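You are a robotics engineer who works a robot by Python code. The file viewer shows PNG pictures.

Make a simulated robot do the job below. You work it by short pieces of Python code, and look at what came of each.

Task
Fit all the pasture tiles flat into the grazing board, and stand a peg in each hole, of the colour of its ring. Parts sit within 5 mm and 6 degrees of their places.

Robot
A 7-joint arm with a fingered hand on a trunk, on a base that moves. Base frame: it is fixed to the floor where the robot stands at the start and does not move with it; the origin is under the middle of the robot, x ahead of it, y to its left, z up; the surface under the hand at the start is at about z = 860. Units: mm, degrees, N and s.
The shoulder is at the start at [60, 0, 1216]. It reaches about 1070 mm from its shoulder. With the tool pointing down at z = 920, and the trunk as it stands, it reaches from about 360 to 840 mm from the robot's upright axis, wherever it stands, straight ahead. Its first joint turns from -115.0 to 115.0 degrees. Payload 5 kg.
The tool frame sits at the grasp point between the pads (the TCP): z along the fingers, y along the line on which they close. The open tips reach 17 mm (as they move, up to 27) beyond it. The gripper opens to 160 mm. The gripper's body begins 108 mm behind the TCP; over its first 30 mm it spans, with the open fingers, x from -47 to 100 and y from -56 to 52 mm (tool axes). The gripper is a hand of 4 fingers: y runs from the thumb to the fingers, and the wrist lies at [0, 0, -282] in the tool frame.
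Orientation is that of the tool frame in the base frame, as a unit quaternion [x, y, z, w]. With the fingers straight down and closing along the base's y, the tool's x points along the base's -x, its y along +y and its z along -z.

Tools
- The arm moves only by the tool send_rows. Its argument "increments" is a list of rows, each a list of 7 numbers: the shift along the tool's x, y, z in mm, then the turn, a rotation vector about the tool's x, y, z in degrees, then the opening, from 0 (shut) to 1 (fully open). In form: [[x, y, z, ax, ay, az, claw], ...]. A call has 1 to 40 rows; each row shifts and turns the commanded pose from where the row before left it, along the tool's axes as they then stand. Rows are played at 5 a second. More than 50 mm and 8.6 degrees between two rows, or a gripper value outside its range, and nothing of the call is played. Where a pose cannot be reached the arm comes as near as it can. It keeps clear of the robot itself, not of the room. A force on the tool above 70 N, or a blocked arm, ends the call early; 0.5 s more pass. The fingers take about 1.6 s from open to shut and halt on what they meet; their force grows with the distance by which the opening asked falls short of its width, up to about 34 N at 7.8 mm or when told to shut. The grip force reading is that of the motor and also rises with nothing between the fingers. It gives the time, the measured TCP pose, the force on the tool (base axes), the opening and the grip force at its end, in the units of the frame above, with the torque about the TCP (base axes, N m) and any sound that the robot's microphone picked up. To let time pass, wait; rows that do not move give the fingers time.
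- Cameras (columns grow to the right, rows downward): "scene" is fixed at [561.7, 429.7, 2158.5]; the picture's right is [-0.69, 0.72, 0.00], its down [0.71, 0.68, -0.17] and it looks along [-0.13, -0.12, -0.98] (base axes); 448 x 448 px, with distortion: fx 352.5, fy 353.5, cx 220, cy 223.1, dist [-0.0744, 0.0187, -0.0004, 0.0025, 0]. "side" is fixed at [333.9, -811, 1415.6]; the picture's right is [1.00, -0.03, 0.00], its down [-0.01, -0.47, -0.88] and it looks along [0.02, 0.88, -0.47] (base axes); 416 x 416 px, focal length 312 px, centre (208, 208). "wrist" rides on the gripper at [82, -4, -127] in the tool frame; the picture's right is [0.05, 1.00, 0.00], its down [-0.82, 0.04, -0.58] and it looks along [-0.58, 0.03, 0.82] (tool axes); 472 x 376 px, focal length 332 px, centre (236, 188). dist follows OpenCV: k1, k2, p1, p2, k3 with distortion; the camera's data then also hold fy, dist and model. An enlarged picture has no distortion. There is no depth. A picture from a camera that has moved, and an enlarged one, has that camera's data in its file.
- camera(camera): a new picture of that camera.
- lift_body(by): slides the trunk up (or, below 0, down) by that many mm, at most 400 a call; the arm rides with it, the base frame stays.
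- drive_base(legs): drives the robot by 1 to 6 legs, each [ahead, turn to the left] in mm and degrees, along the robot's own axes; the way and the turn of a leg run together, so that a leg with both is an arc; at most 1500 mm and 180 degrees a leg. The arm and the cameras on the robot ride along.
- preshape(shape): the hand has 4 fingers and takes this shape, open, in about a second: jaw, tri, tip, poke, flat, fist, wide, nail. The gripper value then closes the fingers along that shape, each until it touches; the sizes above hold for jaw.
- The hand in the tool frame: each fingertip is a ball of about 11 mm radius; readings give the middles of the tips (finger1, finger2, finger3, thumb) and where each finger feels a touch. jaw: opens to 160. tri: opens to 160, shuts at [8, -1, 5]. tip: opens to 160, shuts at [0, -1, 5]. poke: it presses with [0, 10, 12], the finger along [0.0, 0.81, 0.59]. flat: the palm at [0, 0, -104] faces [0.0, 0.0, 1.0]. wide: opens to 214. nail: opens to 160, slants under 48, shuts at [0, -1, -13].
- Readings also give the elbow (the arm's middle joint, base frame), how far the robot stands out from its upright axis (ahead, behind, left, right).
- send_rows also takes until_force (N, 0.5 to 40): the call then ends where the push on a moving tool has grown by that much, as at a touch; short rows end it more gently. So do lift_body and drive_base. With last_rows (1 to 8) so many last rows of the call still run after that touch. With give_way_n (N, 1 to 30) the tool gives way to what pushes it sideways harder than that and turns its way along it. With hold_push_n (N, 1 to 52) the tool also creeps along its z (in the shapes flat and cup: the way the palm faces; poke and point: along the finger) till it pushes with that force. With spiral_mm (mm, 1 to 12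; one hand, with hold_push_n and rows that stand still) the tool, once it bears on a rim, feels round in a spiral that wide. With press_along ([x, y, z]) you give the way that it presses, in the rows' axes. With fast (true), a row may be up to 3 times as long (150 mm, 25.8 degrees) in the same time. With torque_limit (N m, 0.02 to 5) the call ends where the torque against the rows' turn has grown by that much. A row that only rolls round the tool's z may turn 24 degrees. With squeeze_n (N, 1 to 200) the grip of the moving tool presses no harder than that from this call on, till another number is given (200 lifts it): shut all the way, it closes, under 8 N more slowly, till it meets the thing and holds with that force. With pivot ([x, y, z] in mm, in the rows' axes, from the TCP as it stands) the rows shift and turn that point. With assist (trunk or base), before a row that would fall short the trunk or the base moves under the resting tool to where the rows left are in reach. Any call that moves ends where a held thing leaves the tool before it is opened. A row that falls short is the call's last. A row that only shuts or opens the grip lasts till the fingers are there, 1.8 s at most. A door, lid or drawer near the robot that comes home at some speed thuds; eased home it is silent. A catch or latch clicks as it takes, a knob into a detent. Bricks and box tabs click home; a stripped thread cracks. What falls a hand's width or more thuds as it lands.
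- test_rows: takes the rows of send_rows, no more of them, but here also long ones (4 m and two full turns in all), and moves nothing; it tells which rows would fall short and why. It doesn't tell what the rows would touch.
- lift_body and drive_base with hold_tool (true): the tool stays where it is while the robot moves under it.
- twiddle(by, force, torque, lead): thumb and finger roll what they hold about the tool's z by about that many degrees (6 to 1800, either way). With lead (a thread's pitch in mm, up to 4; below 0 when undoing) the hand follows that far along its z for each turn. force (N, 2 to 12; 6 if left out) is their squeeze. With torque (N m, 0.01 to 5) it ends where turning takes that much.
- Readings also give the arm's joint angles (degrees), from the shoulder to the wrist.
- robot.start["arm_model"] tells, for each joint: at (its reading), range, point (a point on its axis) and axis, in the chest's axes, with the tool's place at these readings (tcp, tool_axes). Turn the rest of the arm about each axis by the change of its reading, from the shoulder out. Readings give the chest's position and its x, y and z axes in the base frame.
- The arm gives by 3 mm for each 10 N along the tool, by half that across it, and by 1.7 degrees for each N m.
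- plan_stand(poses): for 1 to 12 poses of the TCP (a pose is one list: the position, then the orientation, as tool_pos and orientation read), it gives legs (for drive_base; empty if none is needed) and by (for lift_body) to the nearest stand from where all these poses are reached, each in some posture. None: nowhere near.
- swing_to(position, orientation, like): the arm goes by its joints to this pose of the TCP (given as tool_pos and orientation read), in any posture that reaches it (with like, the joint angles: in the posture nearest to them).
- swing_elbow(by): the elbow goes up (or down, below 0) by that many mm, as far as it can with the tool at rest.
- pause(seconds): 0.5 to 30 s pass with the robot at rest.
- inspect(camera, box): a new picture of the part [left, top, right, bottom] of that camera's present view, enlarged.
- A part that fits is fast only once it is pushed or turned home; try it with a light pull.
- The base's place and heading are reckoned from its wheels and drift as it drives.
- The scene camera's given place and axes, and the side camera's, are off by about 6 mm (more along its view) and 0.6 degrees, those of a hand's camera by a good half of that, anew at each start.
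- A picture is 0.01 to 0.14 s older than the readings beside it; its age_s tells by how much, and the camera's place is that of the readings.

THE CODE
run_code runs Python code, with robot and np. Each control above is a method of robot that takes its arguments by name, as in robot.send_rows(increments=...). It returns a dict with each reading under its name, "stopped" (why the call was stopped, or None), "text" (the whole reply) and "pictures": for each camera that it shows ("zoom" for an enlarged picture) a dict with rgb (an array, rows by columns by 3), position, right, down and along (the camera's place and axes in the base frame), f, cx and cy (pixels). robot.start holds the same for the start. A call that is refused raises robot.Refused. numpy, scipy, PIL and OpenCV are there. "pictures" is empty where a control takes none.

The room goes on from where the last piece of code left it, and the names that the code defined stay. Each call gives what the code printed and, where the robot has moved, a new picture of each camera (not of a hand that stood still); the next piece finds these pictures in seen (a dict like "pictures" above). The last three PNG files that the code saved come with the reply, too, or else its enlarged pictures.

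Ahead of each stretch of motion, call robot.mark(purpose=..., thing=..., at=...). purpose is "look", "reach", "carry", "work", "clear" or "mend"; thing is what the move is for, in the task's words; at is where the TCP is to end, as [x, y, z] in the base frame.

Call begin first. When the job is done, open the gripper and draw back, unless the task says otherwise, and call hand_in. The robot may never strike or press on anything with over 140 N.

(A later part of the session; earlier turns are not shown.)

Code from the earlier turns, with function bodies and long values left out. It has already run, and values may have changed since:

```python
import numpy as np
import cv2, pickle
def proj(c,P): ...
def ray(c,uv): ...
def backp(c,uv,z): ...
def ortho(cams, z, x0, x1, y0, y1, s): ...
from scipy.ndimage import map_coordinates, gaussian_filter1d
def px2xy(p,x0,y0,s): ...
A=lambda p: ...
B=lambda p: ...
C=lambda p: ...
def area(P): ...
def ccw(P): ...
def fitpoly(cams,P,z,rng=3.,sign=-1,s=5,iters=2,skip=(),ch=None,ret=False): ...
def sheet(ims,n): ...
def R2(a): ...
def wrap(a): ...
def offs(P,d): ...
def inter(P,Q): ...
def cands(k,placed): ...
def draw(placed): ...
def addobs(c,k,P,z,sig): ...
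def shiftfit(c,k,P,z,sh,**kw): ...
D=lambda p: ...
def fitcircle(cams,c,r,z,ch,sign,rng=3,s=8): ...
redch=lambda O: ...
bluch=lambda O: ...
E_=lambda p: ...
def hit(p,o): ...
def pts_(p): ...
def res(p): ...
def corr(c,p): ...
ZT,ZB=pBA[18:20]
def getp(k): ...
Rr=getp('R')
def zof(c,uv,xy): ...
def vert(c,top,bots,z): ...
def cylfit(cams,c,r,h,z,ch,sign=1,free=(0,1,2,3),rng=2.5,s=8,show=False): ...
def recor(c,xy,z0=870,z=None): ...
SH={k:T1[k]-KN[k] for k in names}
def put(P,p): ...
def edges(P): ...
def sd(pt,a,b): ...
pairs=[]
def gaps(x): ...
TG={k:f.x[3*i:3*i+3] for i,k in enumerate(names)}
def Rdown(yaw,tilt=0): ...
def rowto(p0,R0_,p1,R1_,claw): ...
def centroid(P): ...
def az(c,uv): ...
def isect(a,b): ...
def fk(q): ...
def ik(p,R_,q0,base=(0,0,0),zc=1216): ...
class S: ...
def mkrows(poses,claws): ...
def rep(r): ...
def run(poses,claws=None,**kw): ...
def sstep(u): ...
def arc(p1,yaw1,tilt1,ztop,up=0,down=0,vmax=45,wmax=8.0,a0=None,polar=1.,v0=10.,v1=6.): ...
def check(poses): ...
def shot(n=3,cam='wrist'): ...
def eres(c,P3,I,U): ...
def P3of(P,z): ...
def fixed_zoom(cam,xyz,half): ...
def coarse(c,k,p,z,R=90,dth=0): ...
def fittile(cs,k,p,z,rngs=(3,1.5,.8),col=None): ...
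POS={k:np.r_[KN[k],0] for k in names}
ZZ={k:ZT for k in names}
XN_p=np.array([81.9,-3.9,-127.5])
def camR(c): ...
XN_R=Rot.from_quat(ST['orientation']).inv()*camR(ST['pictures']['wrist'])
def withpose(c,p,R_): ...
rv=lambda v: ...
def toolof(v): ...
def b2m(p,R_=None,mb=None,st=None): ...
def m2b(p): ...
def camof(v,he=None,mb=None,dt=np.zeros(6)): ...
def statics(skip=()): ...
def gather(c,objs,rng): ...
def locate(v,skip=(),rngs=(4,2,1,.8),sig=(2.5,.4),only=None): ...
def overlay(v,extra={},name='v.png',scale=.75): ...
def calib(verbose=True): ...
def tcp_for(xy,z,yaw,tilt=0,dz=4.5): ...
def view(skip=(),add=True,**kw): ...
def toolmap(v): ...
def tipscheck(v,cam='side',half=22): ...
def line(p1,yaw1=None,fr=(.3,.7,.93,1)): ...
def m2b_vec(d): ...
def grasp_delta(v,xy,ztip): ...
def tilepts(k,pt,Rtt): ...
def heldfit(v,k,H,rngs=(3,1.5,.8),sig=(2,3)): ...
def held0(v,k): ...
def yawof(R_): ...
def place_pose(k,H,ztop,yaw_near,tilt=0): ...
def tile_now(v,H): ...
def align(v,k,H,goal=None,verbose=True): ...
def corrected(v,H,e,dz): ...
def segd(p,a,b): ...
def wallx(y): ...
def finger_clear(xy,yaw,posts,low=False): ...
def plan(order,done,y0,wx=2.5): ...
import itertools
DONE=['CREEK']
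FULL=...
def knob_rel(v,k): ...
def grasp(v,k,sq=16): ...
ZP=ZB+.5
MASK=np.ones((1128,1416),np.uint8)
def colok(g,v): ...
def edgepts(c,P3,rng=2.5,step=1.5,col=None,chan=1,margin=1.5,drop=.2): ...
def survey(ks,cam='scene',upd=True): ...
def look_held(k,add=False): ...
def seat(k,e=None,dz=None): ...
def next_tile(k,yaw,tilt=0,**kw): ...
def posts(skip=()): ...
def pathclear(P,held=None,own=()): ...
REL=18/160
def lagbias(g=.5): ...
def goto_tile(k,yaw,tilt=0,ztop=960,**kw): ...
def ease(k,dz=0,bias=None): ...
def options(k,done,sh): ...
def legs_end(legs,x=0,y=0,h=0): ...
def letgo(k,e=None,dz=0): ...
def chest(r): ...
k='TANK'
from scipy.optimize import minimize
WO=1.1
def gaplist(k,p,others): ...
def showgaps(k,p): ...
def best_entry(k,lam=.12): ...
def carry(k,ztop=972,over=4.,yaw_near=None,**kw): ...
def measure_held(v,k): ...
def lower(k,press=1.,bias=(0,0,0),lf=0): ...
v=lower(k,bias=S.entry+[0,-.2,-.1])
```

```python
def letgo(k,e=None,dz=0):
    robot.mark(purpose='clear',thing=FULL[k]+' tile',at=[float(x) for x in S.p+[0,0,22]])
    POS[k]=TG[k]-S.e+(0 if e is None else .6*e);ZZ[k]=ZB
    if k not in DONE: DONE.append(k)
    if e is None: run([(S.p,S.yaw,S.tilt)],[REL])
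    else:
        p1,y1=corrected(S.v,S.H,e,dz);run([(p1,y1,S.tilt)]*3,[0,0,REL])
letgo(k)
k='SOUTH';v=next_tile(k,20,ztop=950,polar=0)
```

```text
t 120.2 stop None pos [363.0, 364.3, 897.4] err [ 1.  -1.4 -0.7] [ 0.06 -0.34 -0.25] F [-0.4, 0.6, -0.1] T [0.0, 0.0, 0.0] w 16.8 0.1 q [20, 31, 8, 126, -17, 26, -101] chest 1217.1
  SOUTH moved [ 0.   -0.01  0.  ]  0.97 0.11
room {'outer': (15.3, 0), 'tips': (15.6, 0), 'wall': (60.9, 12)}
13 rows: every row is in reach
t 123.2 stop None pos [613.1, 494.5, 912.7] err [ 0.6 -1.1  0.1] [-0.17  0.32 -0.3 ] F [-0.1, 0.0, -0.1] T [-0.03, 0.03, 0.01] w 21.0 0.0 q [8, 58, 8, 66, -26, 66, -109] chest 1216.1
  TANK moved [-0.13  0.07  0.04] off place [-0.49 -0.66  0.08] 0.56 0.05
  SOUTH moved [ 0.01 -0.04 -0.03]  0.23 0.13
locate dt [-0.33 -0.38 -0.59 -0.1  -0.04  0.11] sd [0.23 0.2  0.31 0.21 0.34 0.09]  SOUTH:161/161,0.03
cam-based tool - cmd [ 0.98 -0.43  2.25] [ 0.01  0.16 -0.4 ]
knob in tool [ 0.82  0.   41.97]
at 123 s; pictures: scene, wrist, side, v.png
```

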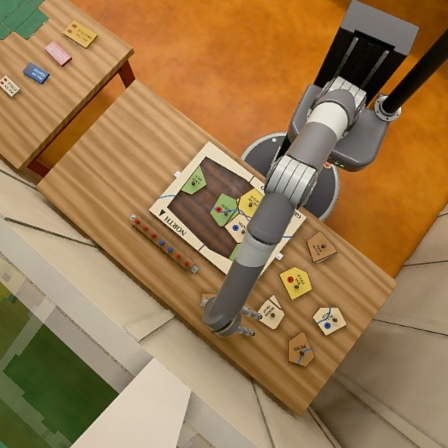

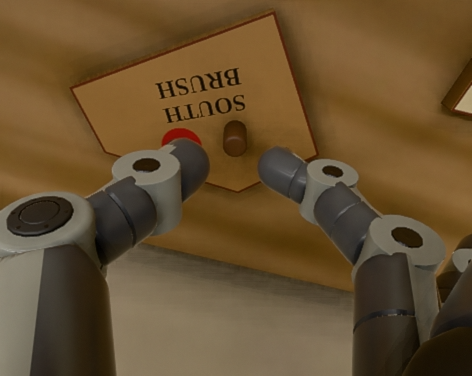

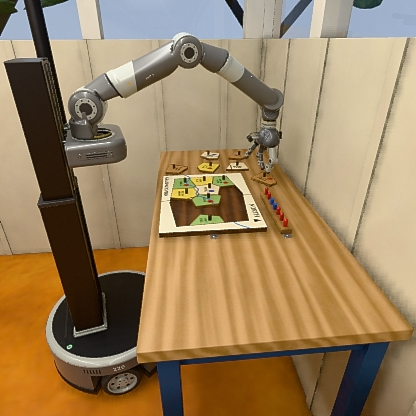

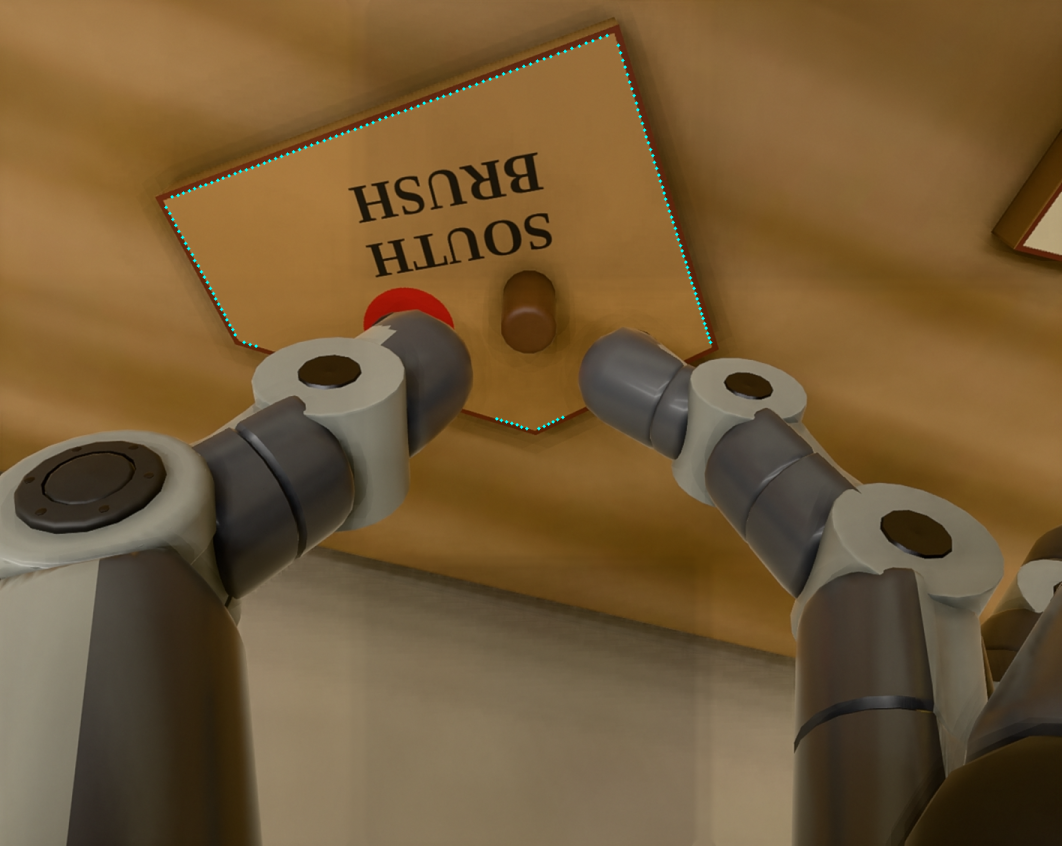

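```python
calib();locate(v);S.entry=best_entry(k,lam=.07)
v=grasp(v,k)
if S.last['grip_force']>10 and abs(S.H[0][0])<3: v=carry(k,polar=0)
```

```text
he [ 0.4   0.14 -0.27  0.1  -0.22 -0.35] [0.16 0.18 0.96 0.04 0.04 0.04]
mb {0: array([ 0.85, -0.45, -1.03, -0.02, -0.03, -0.11]), 1: array([ 1.76, -1.5 , -0.93, -0.  ,  0.05, -0.45])} [0.15 0.14 0.96 0.02 0.03 0.02 0.4  0.26 1.03 0.05 0.05 0.04] cost 51.5
locate dt [-0.22 -0.19 -0.39 -0.1  -0.05  0.12] sd [0.23 0.2  0.31 0.21 0.34 0.09]  SOUTH:161/161,0.03
entry offset [0.29 4.75 0.03] gaps {'EAST': 2.2, 'R': 2.3} nominal {'EAST': 0.3, 'R': 1.0}
delta [ -0.63   0.81 -21.66]
t 125.8 stop None pos [612.5, 494.6, 893.3] err [ 0.6 -1.8  2.3] [-0.15  0.21 -0.3 ] F [-0.2, -0.6, -0.2] T [0.02, -0.01, -0.01] w 7.5 16.1 q [8, 60, 8, 66, -26, 64, -108] chest 1216.0
    touch: [-, [-0.2, 6.2, 6.2], -, [0.6, -6.5, 4.2]]
locate dt [ 0.5   2.35 -0.67  0.18 -0.09  1.24] sd [0.1  0.12 0.27 0.17 0.32 0.1 ]  SOUTH:170/170,0.04
cam-based tool - cmd [ 0.05 -3.09  2.08] [-0.02  0.1  -0.39]
held SOUTH knob in tool [ 0.33 -0.97 20.02] change [-0.06  0.02  0.17  0.2  -0.15  0.11] lean [0.14 0.36] 170/170 0.03 edges [24 18 16 42 70] sd [0.12 0.09 0.42 0.38 0.47 0.12]
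room {'outer': (21.2, 17), 'wall': (61.5, 0), 'tile': (37.7, 12), 'tips': (55.3, 11)}
18 rows: every row is in reach
t 129.9 stop None pos [282.0, 147.9, 916.4] err [ 0.5 -0.9  0.7] [-0.12 -0.11 -0.04] F [-0.2, 0.0, -0.9] T [0.03, -0.04, 0.01] w 7.2 16.3 q [46, 26, 0, 132, -6, 25, -115] chest 1216.8
    touch: [-, [-0.1, 6.5, 5.6], -, [0.7, -7.5, 4.1]]
held SOUTH knob in tool [-2.000e-02 -1.280e+00  2.001e+01] change [-0.35 -0.31 -0.01  0.48 -0.44  0.57] lean [0.58 0.84] 170/170 0.03 edges [24 18 16 42 70] sd [0.12 0.1  0.42 0.39 0.48 0.12]
locate dt [0.66 2.02 1.35 0.03 0.01 0.06] sd [0.07 0.11 0.12 0.05 0.03 0.03]  HOUSE:27/27,0.01 EAST:87/87,0.09 R:239/239,0.05 B:169/169,0.05
to go [-1.84 -2.65  0.84] top z 895.8 lowest bottom over frame 4.5 highest 6.8 lean [-0.55  0.96]
gaps now {'EAST': -0.3, 'R': 2.4}
at 130 s; pictures: scene, wrist, side, v.png
```

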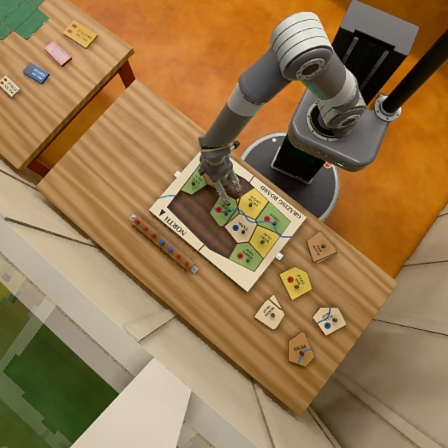

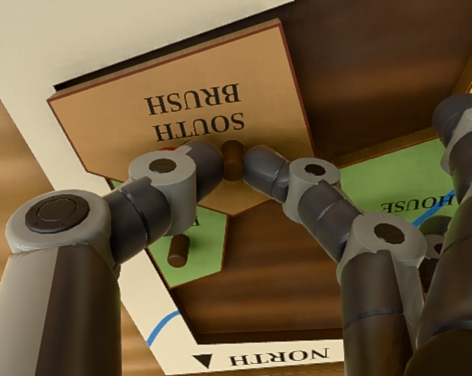

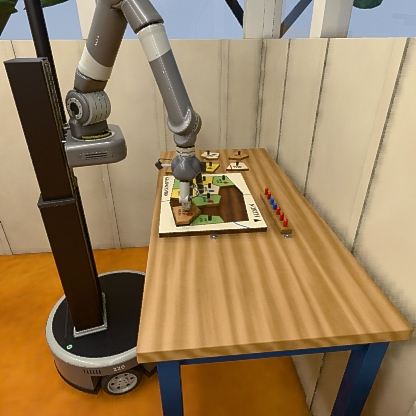

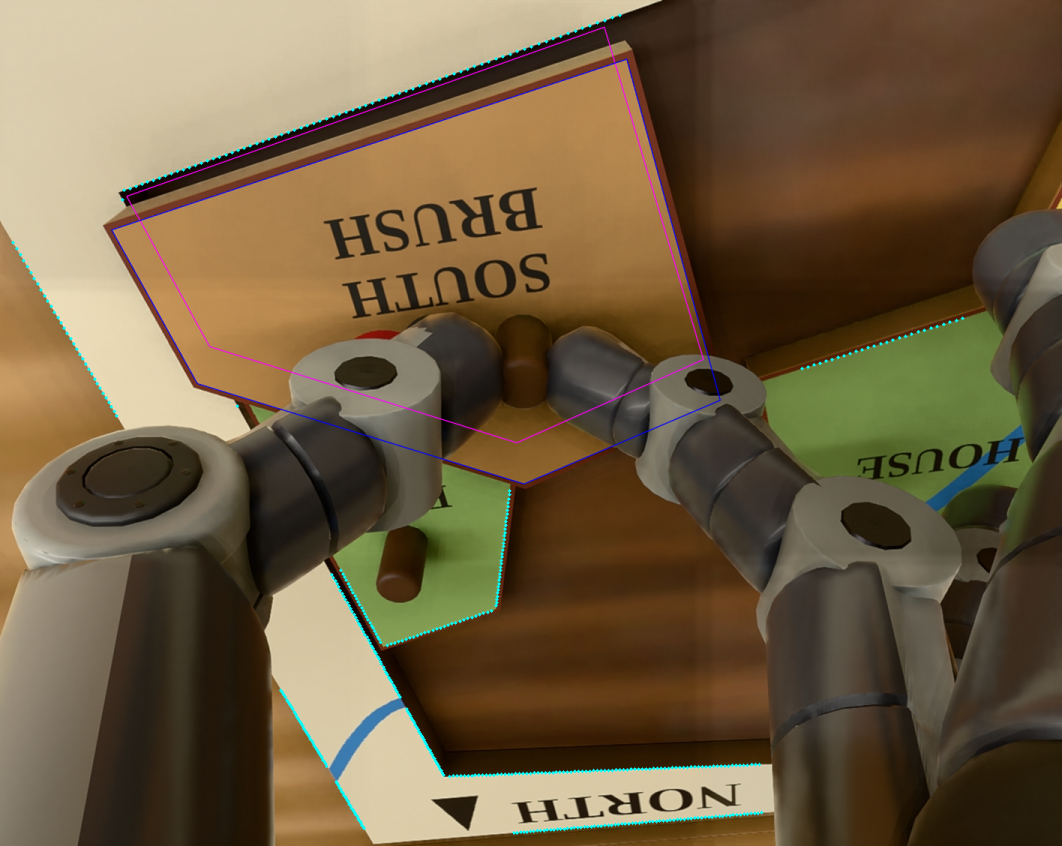

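```python
v=lower(k,bias=S.entry+lagbias(.3)*[1,1,0],press=.7)
```

```text
lag [ 0.49 -2.3 ] -0.12
correction [-1.4   1.41  0.87]
t 131.7 stop None pos [280.2, 147.7, 899.9] err [ 0.1 -2.5  0.9] [-0.01 -0.11 -0.1 ] F [0.8, -1.0, 0.3] T [0.1, 0.02, 0.01] w 7.6 16.3 q [46, 28, 0, 132, -6, 22, -115] chest 1216.9
    touch: [-, [-0.4, 6.3, 6.1], -, [0.6, -6.3, 3.6]]
held SOUTH knob in tool [ 0.13 -0.92 19.83] change [ 0.16  0.37 -0.18 -0.18  0.6   0.32] lean [-0.02  0.67] 168/168 0.03 edges [24 18 16 40 70] sd [0.12 0.09 0.41 0.39 0.46 0.12]
locate dt [ 0.75  1.34  0.51 -0.07  0.06 -0.01] sd [0.17 0.1  0.18 0.05 0.04 0.03]  HOUSE:21/21,0.01 EAST:124/124,0.08 R:213/213,0.05 B:51/51,0.03
to go [ 0.52 -4.27  0.34] top z 880.5 lowest bottom over frame -10.3 highest -9.0 lean [-0.    0.61]
gaps now {'EAST': 2.6, 'R': 1.1}
at 132 s; pictures: scene, wrist, side, v.png
```

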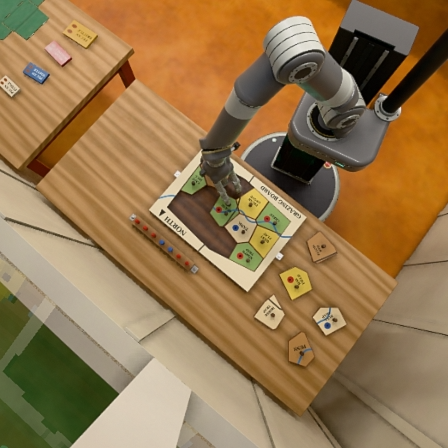

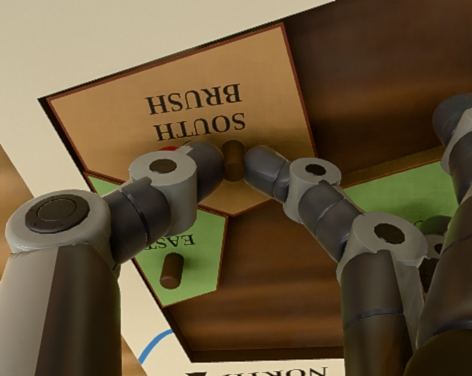

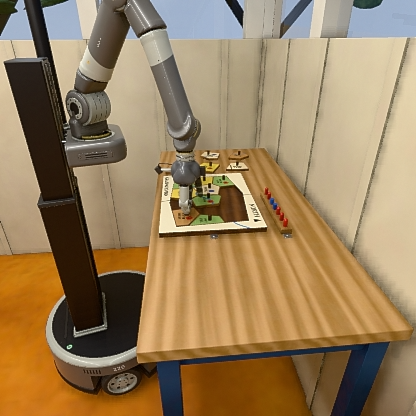

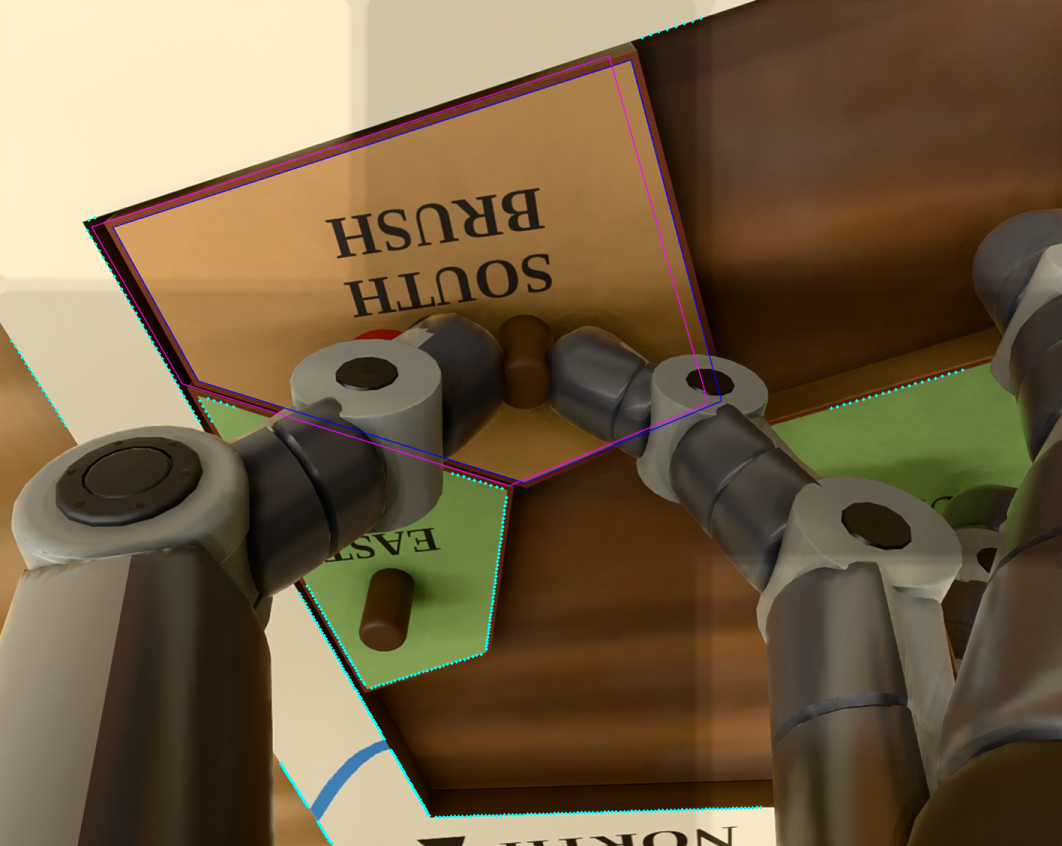

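```python
def slide(k,e,dz=0):
    p1,y1=corrected(S.v,S.H,np.array(e,float),dz);run(line(p1,y1,fr=(.4,.85,1)));return look_held(k)
v=slide(k,[.4,-4.9,.35],-.4)
```

```text
t 132.6 stop None pos [281.0, 144.4, 900.0] err [ 0.5 -0.9  1.4] [ 0.11 -0.12 -0.11] F [0.4, 0.8, 1.3] T [0.11, -0.02, 0.0] w 7.7 15.9 q [47, 28, 1, 132, -6, 23, -116] chest 1216.8
    touch: [-, [0.7, 6.7, 6.5], -, [0.5, -6.6, 3.6]]
held SOUTH knob in tool [ 0.25 -0.64 19.69] change [ 0.12  0.28 -0.14 -0.57  0.35 -0.04] lean [-0.37  0.1 ] 168/169 0.03 edges [24 18 16 40 70] sd [0.12 0.09 0.41 0.38 0.45 0.12]
locate dt [ 1.07  0.99  0.01 -0.05 -0.03 -0.05] sd [0.16 0.1  0.18 0.05 0.04 0.04]  HOUSE:22/22,0.01 EAST:123/123,0.07 R:187/187,0.05 B:57/57,0.04
to go [ 0.33 -0.36 -0.21] top z 879.9 lowest bottom over frame -10.6 highest -10.1 lean [ 0.22 -0.16]
gaps now {'EAST': 0.8, 'R': 0.6}
at 133 s; pictures: scene, wrist, side, v.png
```

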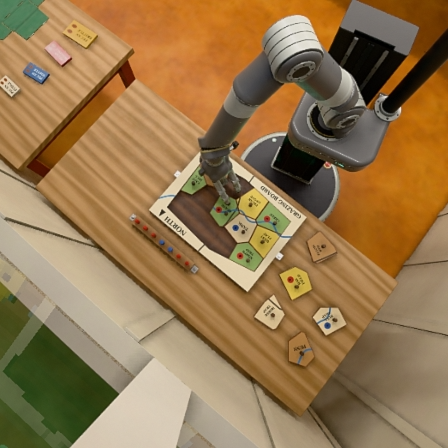

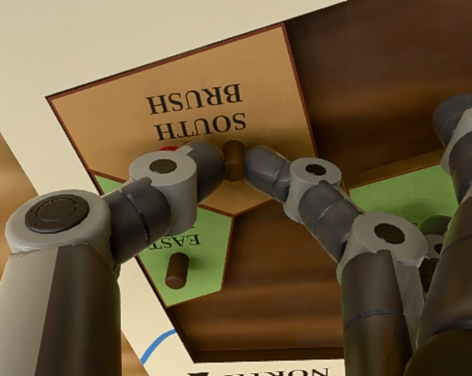

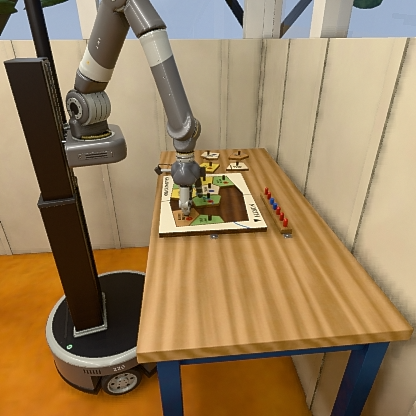

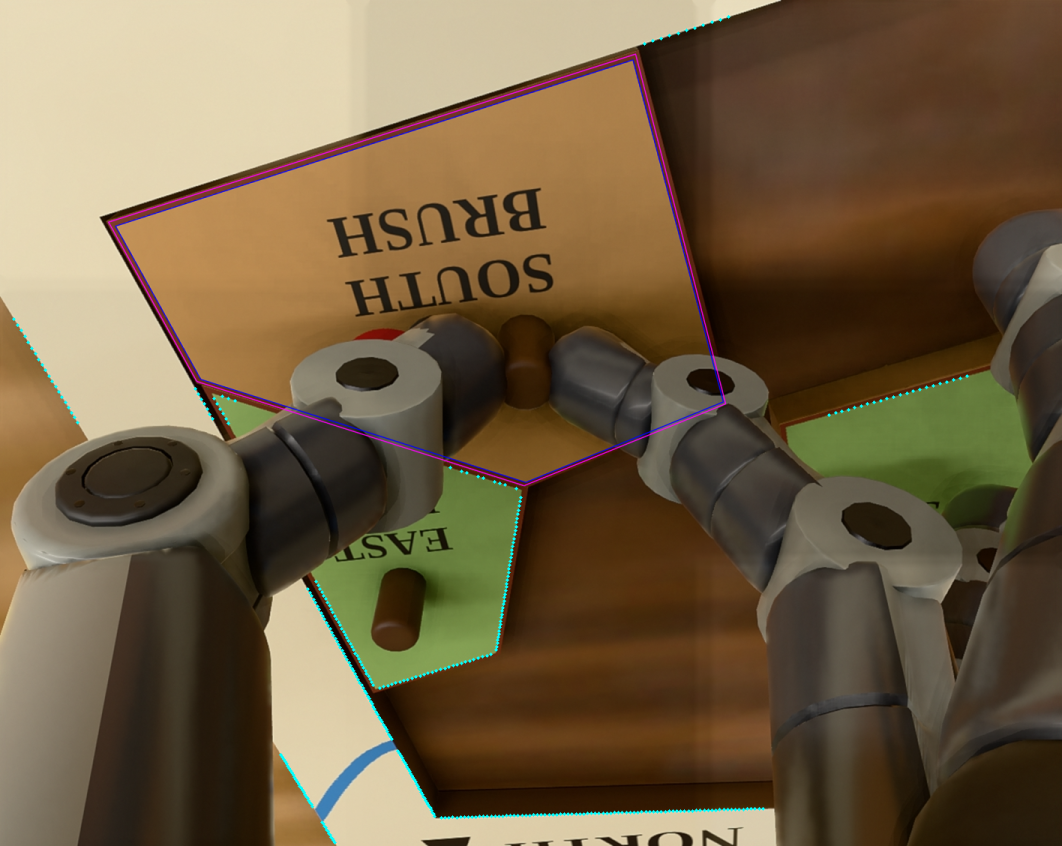

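```python
SH2=S.sh.copy();_oc={};res_=[]
for o in itertools.permutations(['OAK','HAY','BULL','PENS','HORSE']):
    ix=o.index
    if not(ix('PENS')<min(ix('HAY'),ix('BULL'),ix('HORSE')) and max(ix('OAK'),ix('BULL'))<ix('HAY')): continue
    res_.append(plan([(m,SH2) for m in o],DONE+['SOUTH'],S.yaw,wx=0))
res_.sort(key=lambda l:l[0])
for l in res_[:6]: print(round(l[0]),[(a,b,c,d) for a,b,c,d,_ in l[2]])
letgo(k,np.array([.2,-.8,0]))
k='PENS';v=next_tile(k,-10,ztop=960,polar=0.3)
```

```text
488 [('OAK', -5, -163, 54), ('PENS', -95, -149, 28), ('BULL', -130, -201, 30), ('HAY', -150, -130, 9), ('HORSE', -130, -214, 31)]
488 [('PENS', -5, -59, 67), ('OAK', -40, -198, 28), ('BULL', -130, -201, 30), ('HAY', -150, -130, 9), ('HORSE', -130, -214, 31)]
488 [('PENS', 5, -49, 51), ('BULL', 40, -31, 30), ('OAK', -30, -188, 32), ('HAY', -150, -130, 9), ('HORSE', -130, -214, 31)]
496 [('OAK', -5, -163, 54), ('PENS', -95, -149, 28), ('BULL', -130, -201, 30), ('HORSE', -150, -234, 25), ('HAY', -150, -130, 9)]
496 [('OAK', -5, -163, 54), ('PENS', -95, -149, 28), ('HORSE', -135, -219, 38), ('BULL', -130, -201, 30), ('HAY', -150, -130, 9)]
496 [('PENS', -5, -59, 67), ('OAK', -40, -198, 28), ('BULL', -130, -201, 30), ('HORSE', -150, -234, 25), ('HAY', -150, -130, 9)]
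t 134.5 stop None pos [278.8, 142.9, 898.6] err [-1.9 -1.6 -0. ] [ 0.11 -0.12 -0.11] F [0.7, -0.4, 0.3] T [0.01, 0.01, 0.03] w 17.3 0.2 q [47, 28, 1, 132, -6, 22, -116] chest 1216.8
  PENS moved [-0.  0.  0.]  0.92 0.03
room {'outer': (15.9, 0), 'tips': (41.8, 6)}
22 rows: every row is in reach
t 139.3 stop None pos [533.0, 802.4, 912.1] err [ 0.8 -1.7 -0.7] [-0.14 -0.33 -0.1 ] F [0.0, 0.0, 0.0] T [0.0, -0.04, 0.01] w 20.9 0.0 q [-20, 72, 2, 40, -25, 81, -63] chest 1216.8
  SOUTH moved [-0.49 -0.47 -0.31] off place [-0.7  -0.59 -0.09] 0.97 0.05
  PENS moved [-0.   -0.01  0.01]  0.6 0.03
locate dt [-1.26  1.29 -0.09  0.11 -0.03  0.08] sd [0.15 0.12 0.17 0.12 0.18 0.07]  HORSE:27/27,0.01 PENS:146/146,0.02
cam-based tool - cmd [ 1.68 -2.3   0.51] [-0.08 -0.41 -0.21]
knob in tool [ 1.46 -0.15 40.7 ]
at 139 s; pictures: scene, wrist, side, v.png
```

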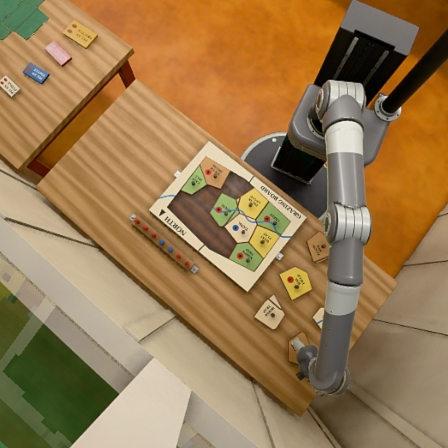

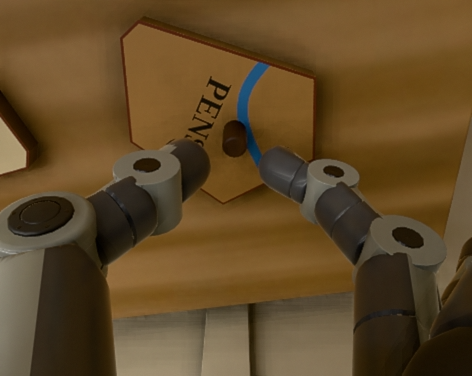

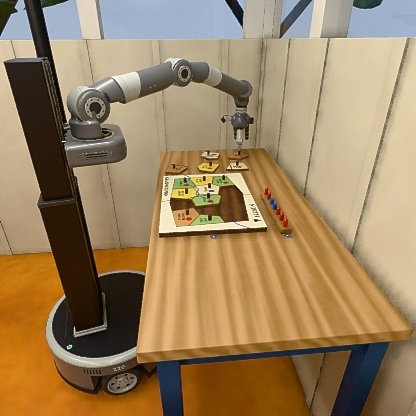

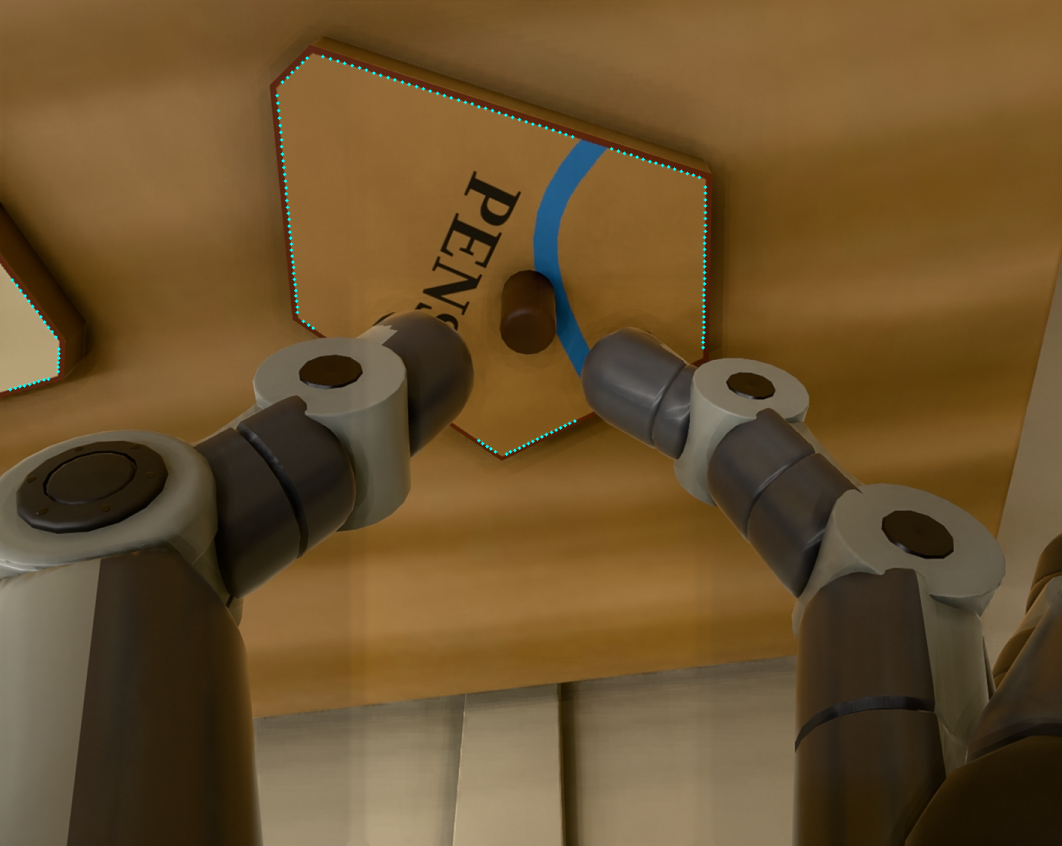

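```python
S.p=S.p+[.4,-1.5,0]
survey(['EAST','HOUSE','TANK'])
calib();locate(v);S.entry=best_entry(k,lam=.04)
v=grasp(v,k)
if S.last['grip_force']>10 and abs(S.H[0][0])<3: v=carry(k,polar=0)
```

```text
EAST moved [0.   0.   0.01] off place [-0.52  1.57  0.37] 0.97 0.05
  HOUSE moved [-0. -0. -0.] off place [ 0.36 -0.27  0.49] 0.82 0.08
  TANK moved [ 0.02 -0.03  0.01] off place [-0.46 -0.69  0.09] 0.92 0.06
he [ 0.46  0.14 -0.27  0.08 -0.22 -0.33] [0.16 0.18 0.96 0.04 0.04 0.03]
mb {0: array([ 0.83, -0.47, -1.04, -0.02, -0.03, -0.1 ]), 1: array([ 2.07, -0.94, -0.52, -0.05,  0.07, -0.39])} [0.15 0.14 0.96 0.02 0.03 0.02 0.3  0.22 1.   0.04 0.04 0.03] cost 66.5
locate dt [-0.93  0.55 -0.03  0.13 -0.04  0.04] sd [0.15 0.12 0.17 0.12 0.18 0.07]  HORSE:27/27,0.01 PENS:146/146,0.02
entry offset [5.28 0.61 0.42] gaps {'HOUSE': 1.9, 'EAST': 1.8, 'SOUTH': 7.3} nominal {'HOUSE': 0.9, 'EAST': -0.0, 'SOUTH': 2.5}
delta [ -0.48   1.04 -20.4 ]
t 142.4 stop None pos [532.8, 803.4, 892.6] err [ 0.7 -0.2  0.2] [-0.03 -0.34 -0.1 ] F [0.3, 0.2, -0.3] T [0.05, 0.0, 0.0] w 8.7 16.3 q [-20, 73, 2, 39, -25, 79, -63] chest 1216.8
    touch: [-, [0.6, 6.9, 5.9], -, [0.7, -7.2, 4.3]]
locate dt [ 1.81 -0.39 -0.49  0.31  0.07 -0.28] sd [0.12 0.19 0.18 0.35 0.18 0.14]  PENS:139/139,0.05
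cam-based tool - cmd [-0.71 -0.03  0.01] [ 0.   -0.42 -0.26]
held PENS knob in tool [ 1.33 -0.91 19.46] change [-0.08  0.16  0.12  0.78 -0.05  0.11] lean [-0.19  1.09] 141/141 0.01 edges [32 10 21 20 52  6] sd [0.1  0.14 0.18 0.62 0.19 0.17]
room {'tips': (40.9, 21), 'tile': (24.8, 21), 'outer': (63.7, 9)}
22 rows: every row is in reach
t 147.2 stop None pos [378.1, 176.8, 916.7] err [-1.3  1.2  1.9] [-0.16 -0.04 -0.38] F [0.8, 0.0, -1.0] T [0.02, 0.01, 0.02] w 8.7 16.4 q [28, 33, -10, 119, 2, 34, -62] chest 1217.0
    touch: [-, [0.4, 6.0, 5.8], -, [0.6, -6.5, 4.1]]
held PENS knob in tool [ 1.06 -1.09 19.47] change [-0.28 -0.18  0.01  0.96 -0.32 -0.09] lean [0.13 2.05] 139/139 0.01 edges [31  9 20 21 52  6] sd [0.1  0.15 0.17 0.67 0.19 0.18]
locate dt [ 0.61  0.29 -1.07  0.02 -0.02  0.07] sd [0.08 0.07 0.16 0.05 0.05 0.03]  HOUSE:80/80,0.05 EAST:66/66,0.10 SOUTH:64/64,0.03 R:112/112,0.02 B:121/121,0.03
to go [-4.44 -0.69  0.31] top z 896.2 lowest bottom over frame 4.3 highest 8.0 lean [1.73 1.06]
gaps now {'HOUSE': 0.9, 'EAST': 1.4, 'SOUTH': 7.0}
at 147 s; pictures: scene, wrist, side, v.png
```

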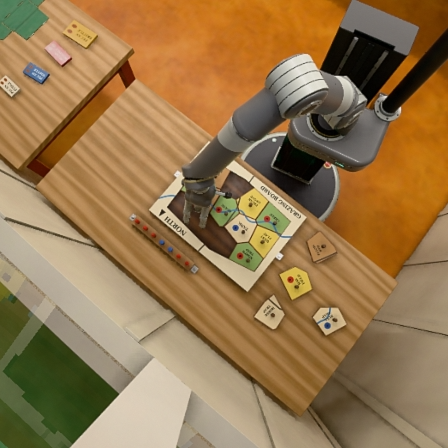

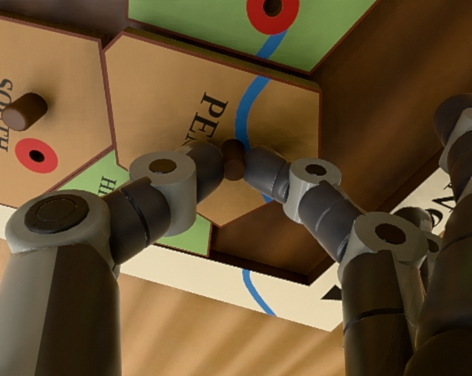

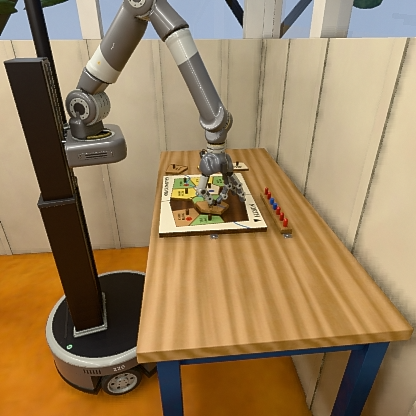

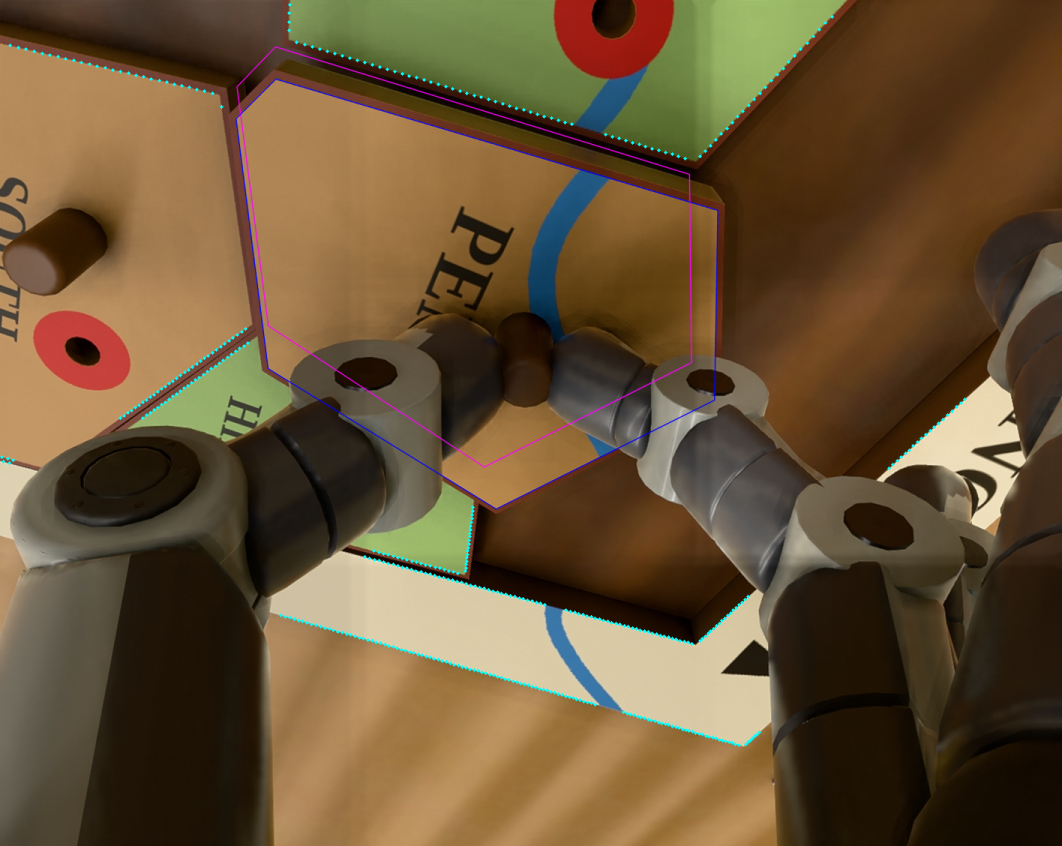

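```python
v=lower(k,bias=S.entry+[.5,0,0]+lagbias(.3)*[1,1,.7],press=.9)
```

```text
lag [-1.39  0.67] -0.35
correction [0.92 0.12 0.55]
t 149.7 stop None pos [379.0, 176.7, 900.7] err [-1.3  0.9  3.2] [-0.1   0.06 -0.36] F [0.2, 0.3, 2.8] T [0.01, -0.03, -0.02] w 9.1 16.0 q [29, 35, -9, 119, 3, 32, -63] chest 1217.1
    touch: [-, [2.1, 5.9, 6.1], -, [1.3, -6.8, 3.7]]
held PENS knob in tool [ 1.83 -1.14 17.32] change [ 0.78 -0.05 -2.15 -1.06  0.82  0.43] lean [-0.7   0.99] 114/115 0.03 edges [21  0 20 21 52] sd [0.19 0.24 0.27 1.06 0.24 0.28]
locate dt [-0.54 -0.36 -1.22  0.01 -0.08  0.04] sd [0.06 0.11 0.15 0.06 0.05 0.04]  HOUSE:30/30,0.05 EAST:76/76,0.10 SOUTH:75/75,0.03 R:99/99,0.02 B:114/114,0.03
to go [-4.57 -1.23  0.23] top z 881.2 lowest bottom over frame -10.0 highest -7.9 lean [ 1.01 -0.12]
gaps now {'HOUSE': 0.4, 'EAST': 2.0, 'SOUTH': 7.4}
at 150 s; pictures: scene, wrist, side, v.png
```

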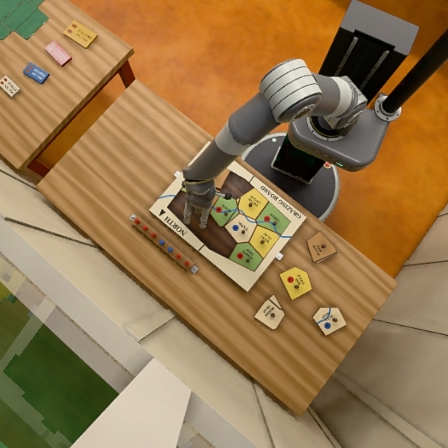

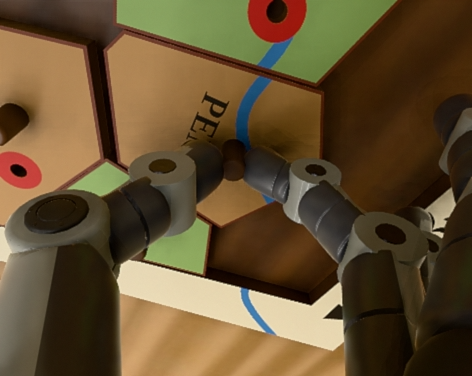

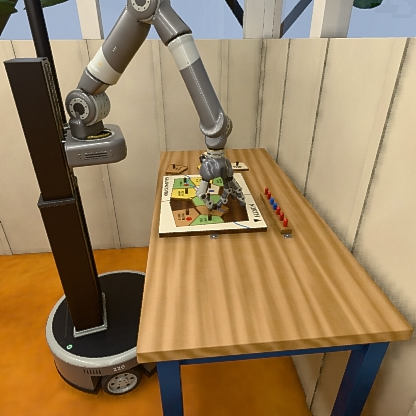

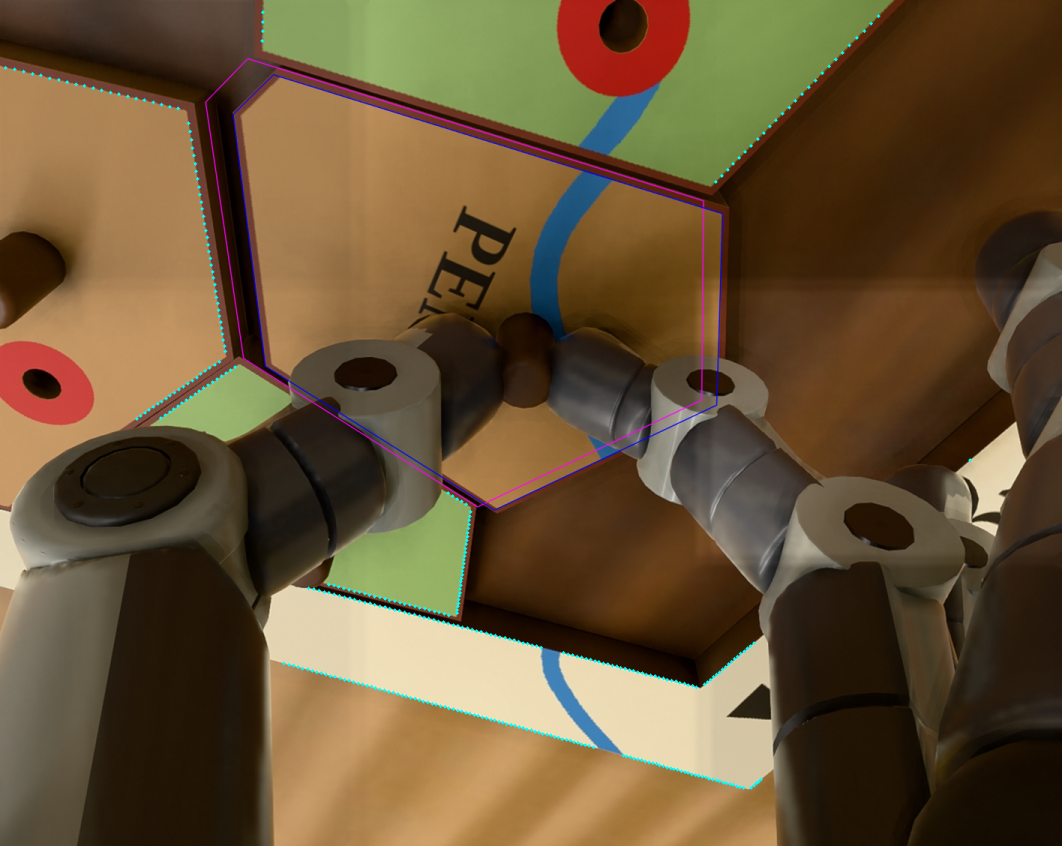

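```python
def edgepts(c,P3,rng=2.5,step=1.5,col=None,chan=1,margin=1.5,drop=.2):
    g_=col;rgb=c['rgb'];h,w=rgb.shape[:2];N=np.cross(P3[1]-P3[0],P3[2]-P3[1]);N=N/np.linalg.norm(N)*np.sign(N[2])
    ds=np.arange(-rng-2,rng+1.6+.01,.05);I=[];U=[];near=w>1000
    for i in range(len(P3)):
        a,b=P3[i],P3[(i+1)%len(P3)];l=np.linalg.norm(b-a);t=(b-a)/l;n=np.cross(t,N)
        ts=np.arange(margin,l-margin,step);pts=a+ts[:,None,None]*t+ds[None,:,None]*n
        dep=((pts-c['position'])@c['along']).min(1);uv=proj(c,pts)
        ok=(dep>20)&(uv[...,0].min(1)>2)&(uv[...,0].max(1)<w-2)&(uv[...,1].min(1)>2)&(uv[...,1].max(1)<h-2)
        if near: ok&=dep<330
        if not ok.any(): continue
        v=0
        for o_ in(-.4,0,.4):
            u2=(proj(c,pts[ok]+o_*t)-.5).astype(np.float32);v=v+cv2.remap(rgb,u2[...,0],u2[...,1],cv2.INTER_LINEAR).astype(float)/3
        base=a+ts[ok,None]*t
        g=-gaussian_filter1d(v[...,chan],3,axis=1,order=1,mode='nearest')
        vi=np.roll(gaussian_filter1d(v,4,axis=1,mode='nearest'),22,axis=1);vo=np.roll(v,-10,axis=1)
        good=colok(g_,vi)&(vo[...,chan]<(1-drop)*vi[...,chan])&(abs(ds)<=rng)
        if near and g_!='f': good&=(vo[...,0]>1.35*vo[...,1])&(np.roll(v[...,1],10,axis=1)>.82*np.roll(v[...,1],36,axis=1))
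        if near and g_=='f' and chan==1: good&=vo[...,1]<.6*vi[...,1]
        sc_=np.where(good,g,0);k_=sc_.argmax(1)
        for j,kk in enumerate(k_):
            if sc_[j,kk]<=0 or g[j,kk]<g[j,kk-1] or g[j,kk]<g[j,kk+1]: continue
            dd=.5*(g[j,kk-1]-g[j,kk+1])/(g[j,kk-1]-2*g[j,kk]+g[j,kk+1]-1e-9);u=proj(c,base[j]+(ds[kk]+.05*dd)*n)
            if near and not(MASK if c.get('mask') is None else c['mask'])[int(u[1]),int(u[0])]: continue
            I.append(i);U.append(u)
    return np.array(I,int),np.array(U).reshape(-1,2)
measure_held(v,k)
```

```text
held PENS knob in tool [ 1.14 -0.68 19.15] change [-0.69  0.47  1.82 -0.89 -0.58 -0.25] lean [-0.12  0.1 ] 140/140 0.01 edges [31 10 20 21 52  6] sd [0.1  0.14 0.18 0.63 0.19 0.17]
locate dt [-0.54 -0.36 -1.23  0.01 -0.08  0.04] sd [0.06 0.1  0.15 0.06 0.05 0.04]  HOUSE:31/31,0.05 EAST:76/76,0.10 SOUTH:75/75,0.03 R:99/99,0.02 B:114/114,0.03
to go [-5.29 -0.81 -0.03] top z 879.3 lowest bottom over frame -11.1 highest -11.0 lean [-0.04  0.01]
gaps now {'HOUSE': 1.3, 'EAST': 1.8, 'SOUTH': 7.7}
at 150 s; pictures: v.png
```

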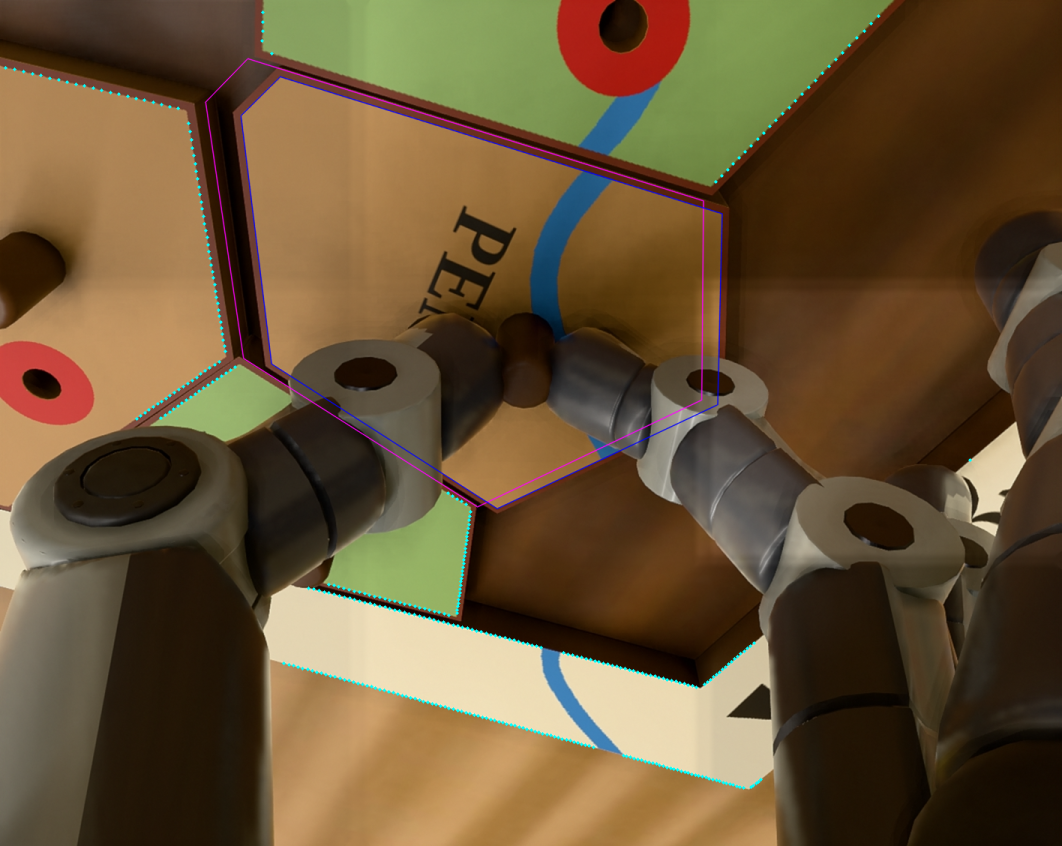

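```python
v=slide(k,[-6.0,-.9,.2],.5)
```

```text
t 150.4 stop None pos [374.0, 176.1, 898.9] err [-0.3  1.3  0.9] [0.   0.   0.04] F [0.4, 0.5, 2.5] T [0.01, -0.04, -0.01] w 9.1 15.7 q [30, 34, -9, 119, 3, 31, -63] chest 1217.1
    touch: [-, [1.1, 6.6, 6.2], -, [0.6, -7.7, 4.5]]
held PENS knob in tool [ 1.12 -0.61 19.14] change [-0.02  0.07 -0.01  0.1   0.03  0.26] lean [-0.15  0.19] 140/140 0.01 edges [32 10 20 20 52  6] sd [0.1  0.14 0.18 0.63 0.19 0.17]
locate dt [ 0.05 -0.78 -0.58  0.07  0.02  0.  ] sd [0.06 0.11 0.15 0.06 0.05 0.04]  HOUSE:33/33,0.05 EAST:76/76,0.10 SOUTH:77/77,0.03 R:98/98,0.07 B:114/114,0.03
to go [-1.25 -0.43 -0.3 ] top z 879.3 lowest bottom over frame -11.1 highest -11.0 lean [-0.09  0.02]
gaps now {'HOUSE': 1.0, 'EAST': 0.8, 'SOUTH': 3.6}
at 150 s; pictures: scene, wrist, side, v.png
```

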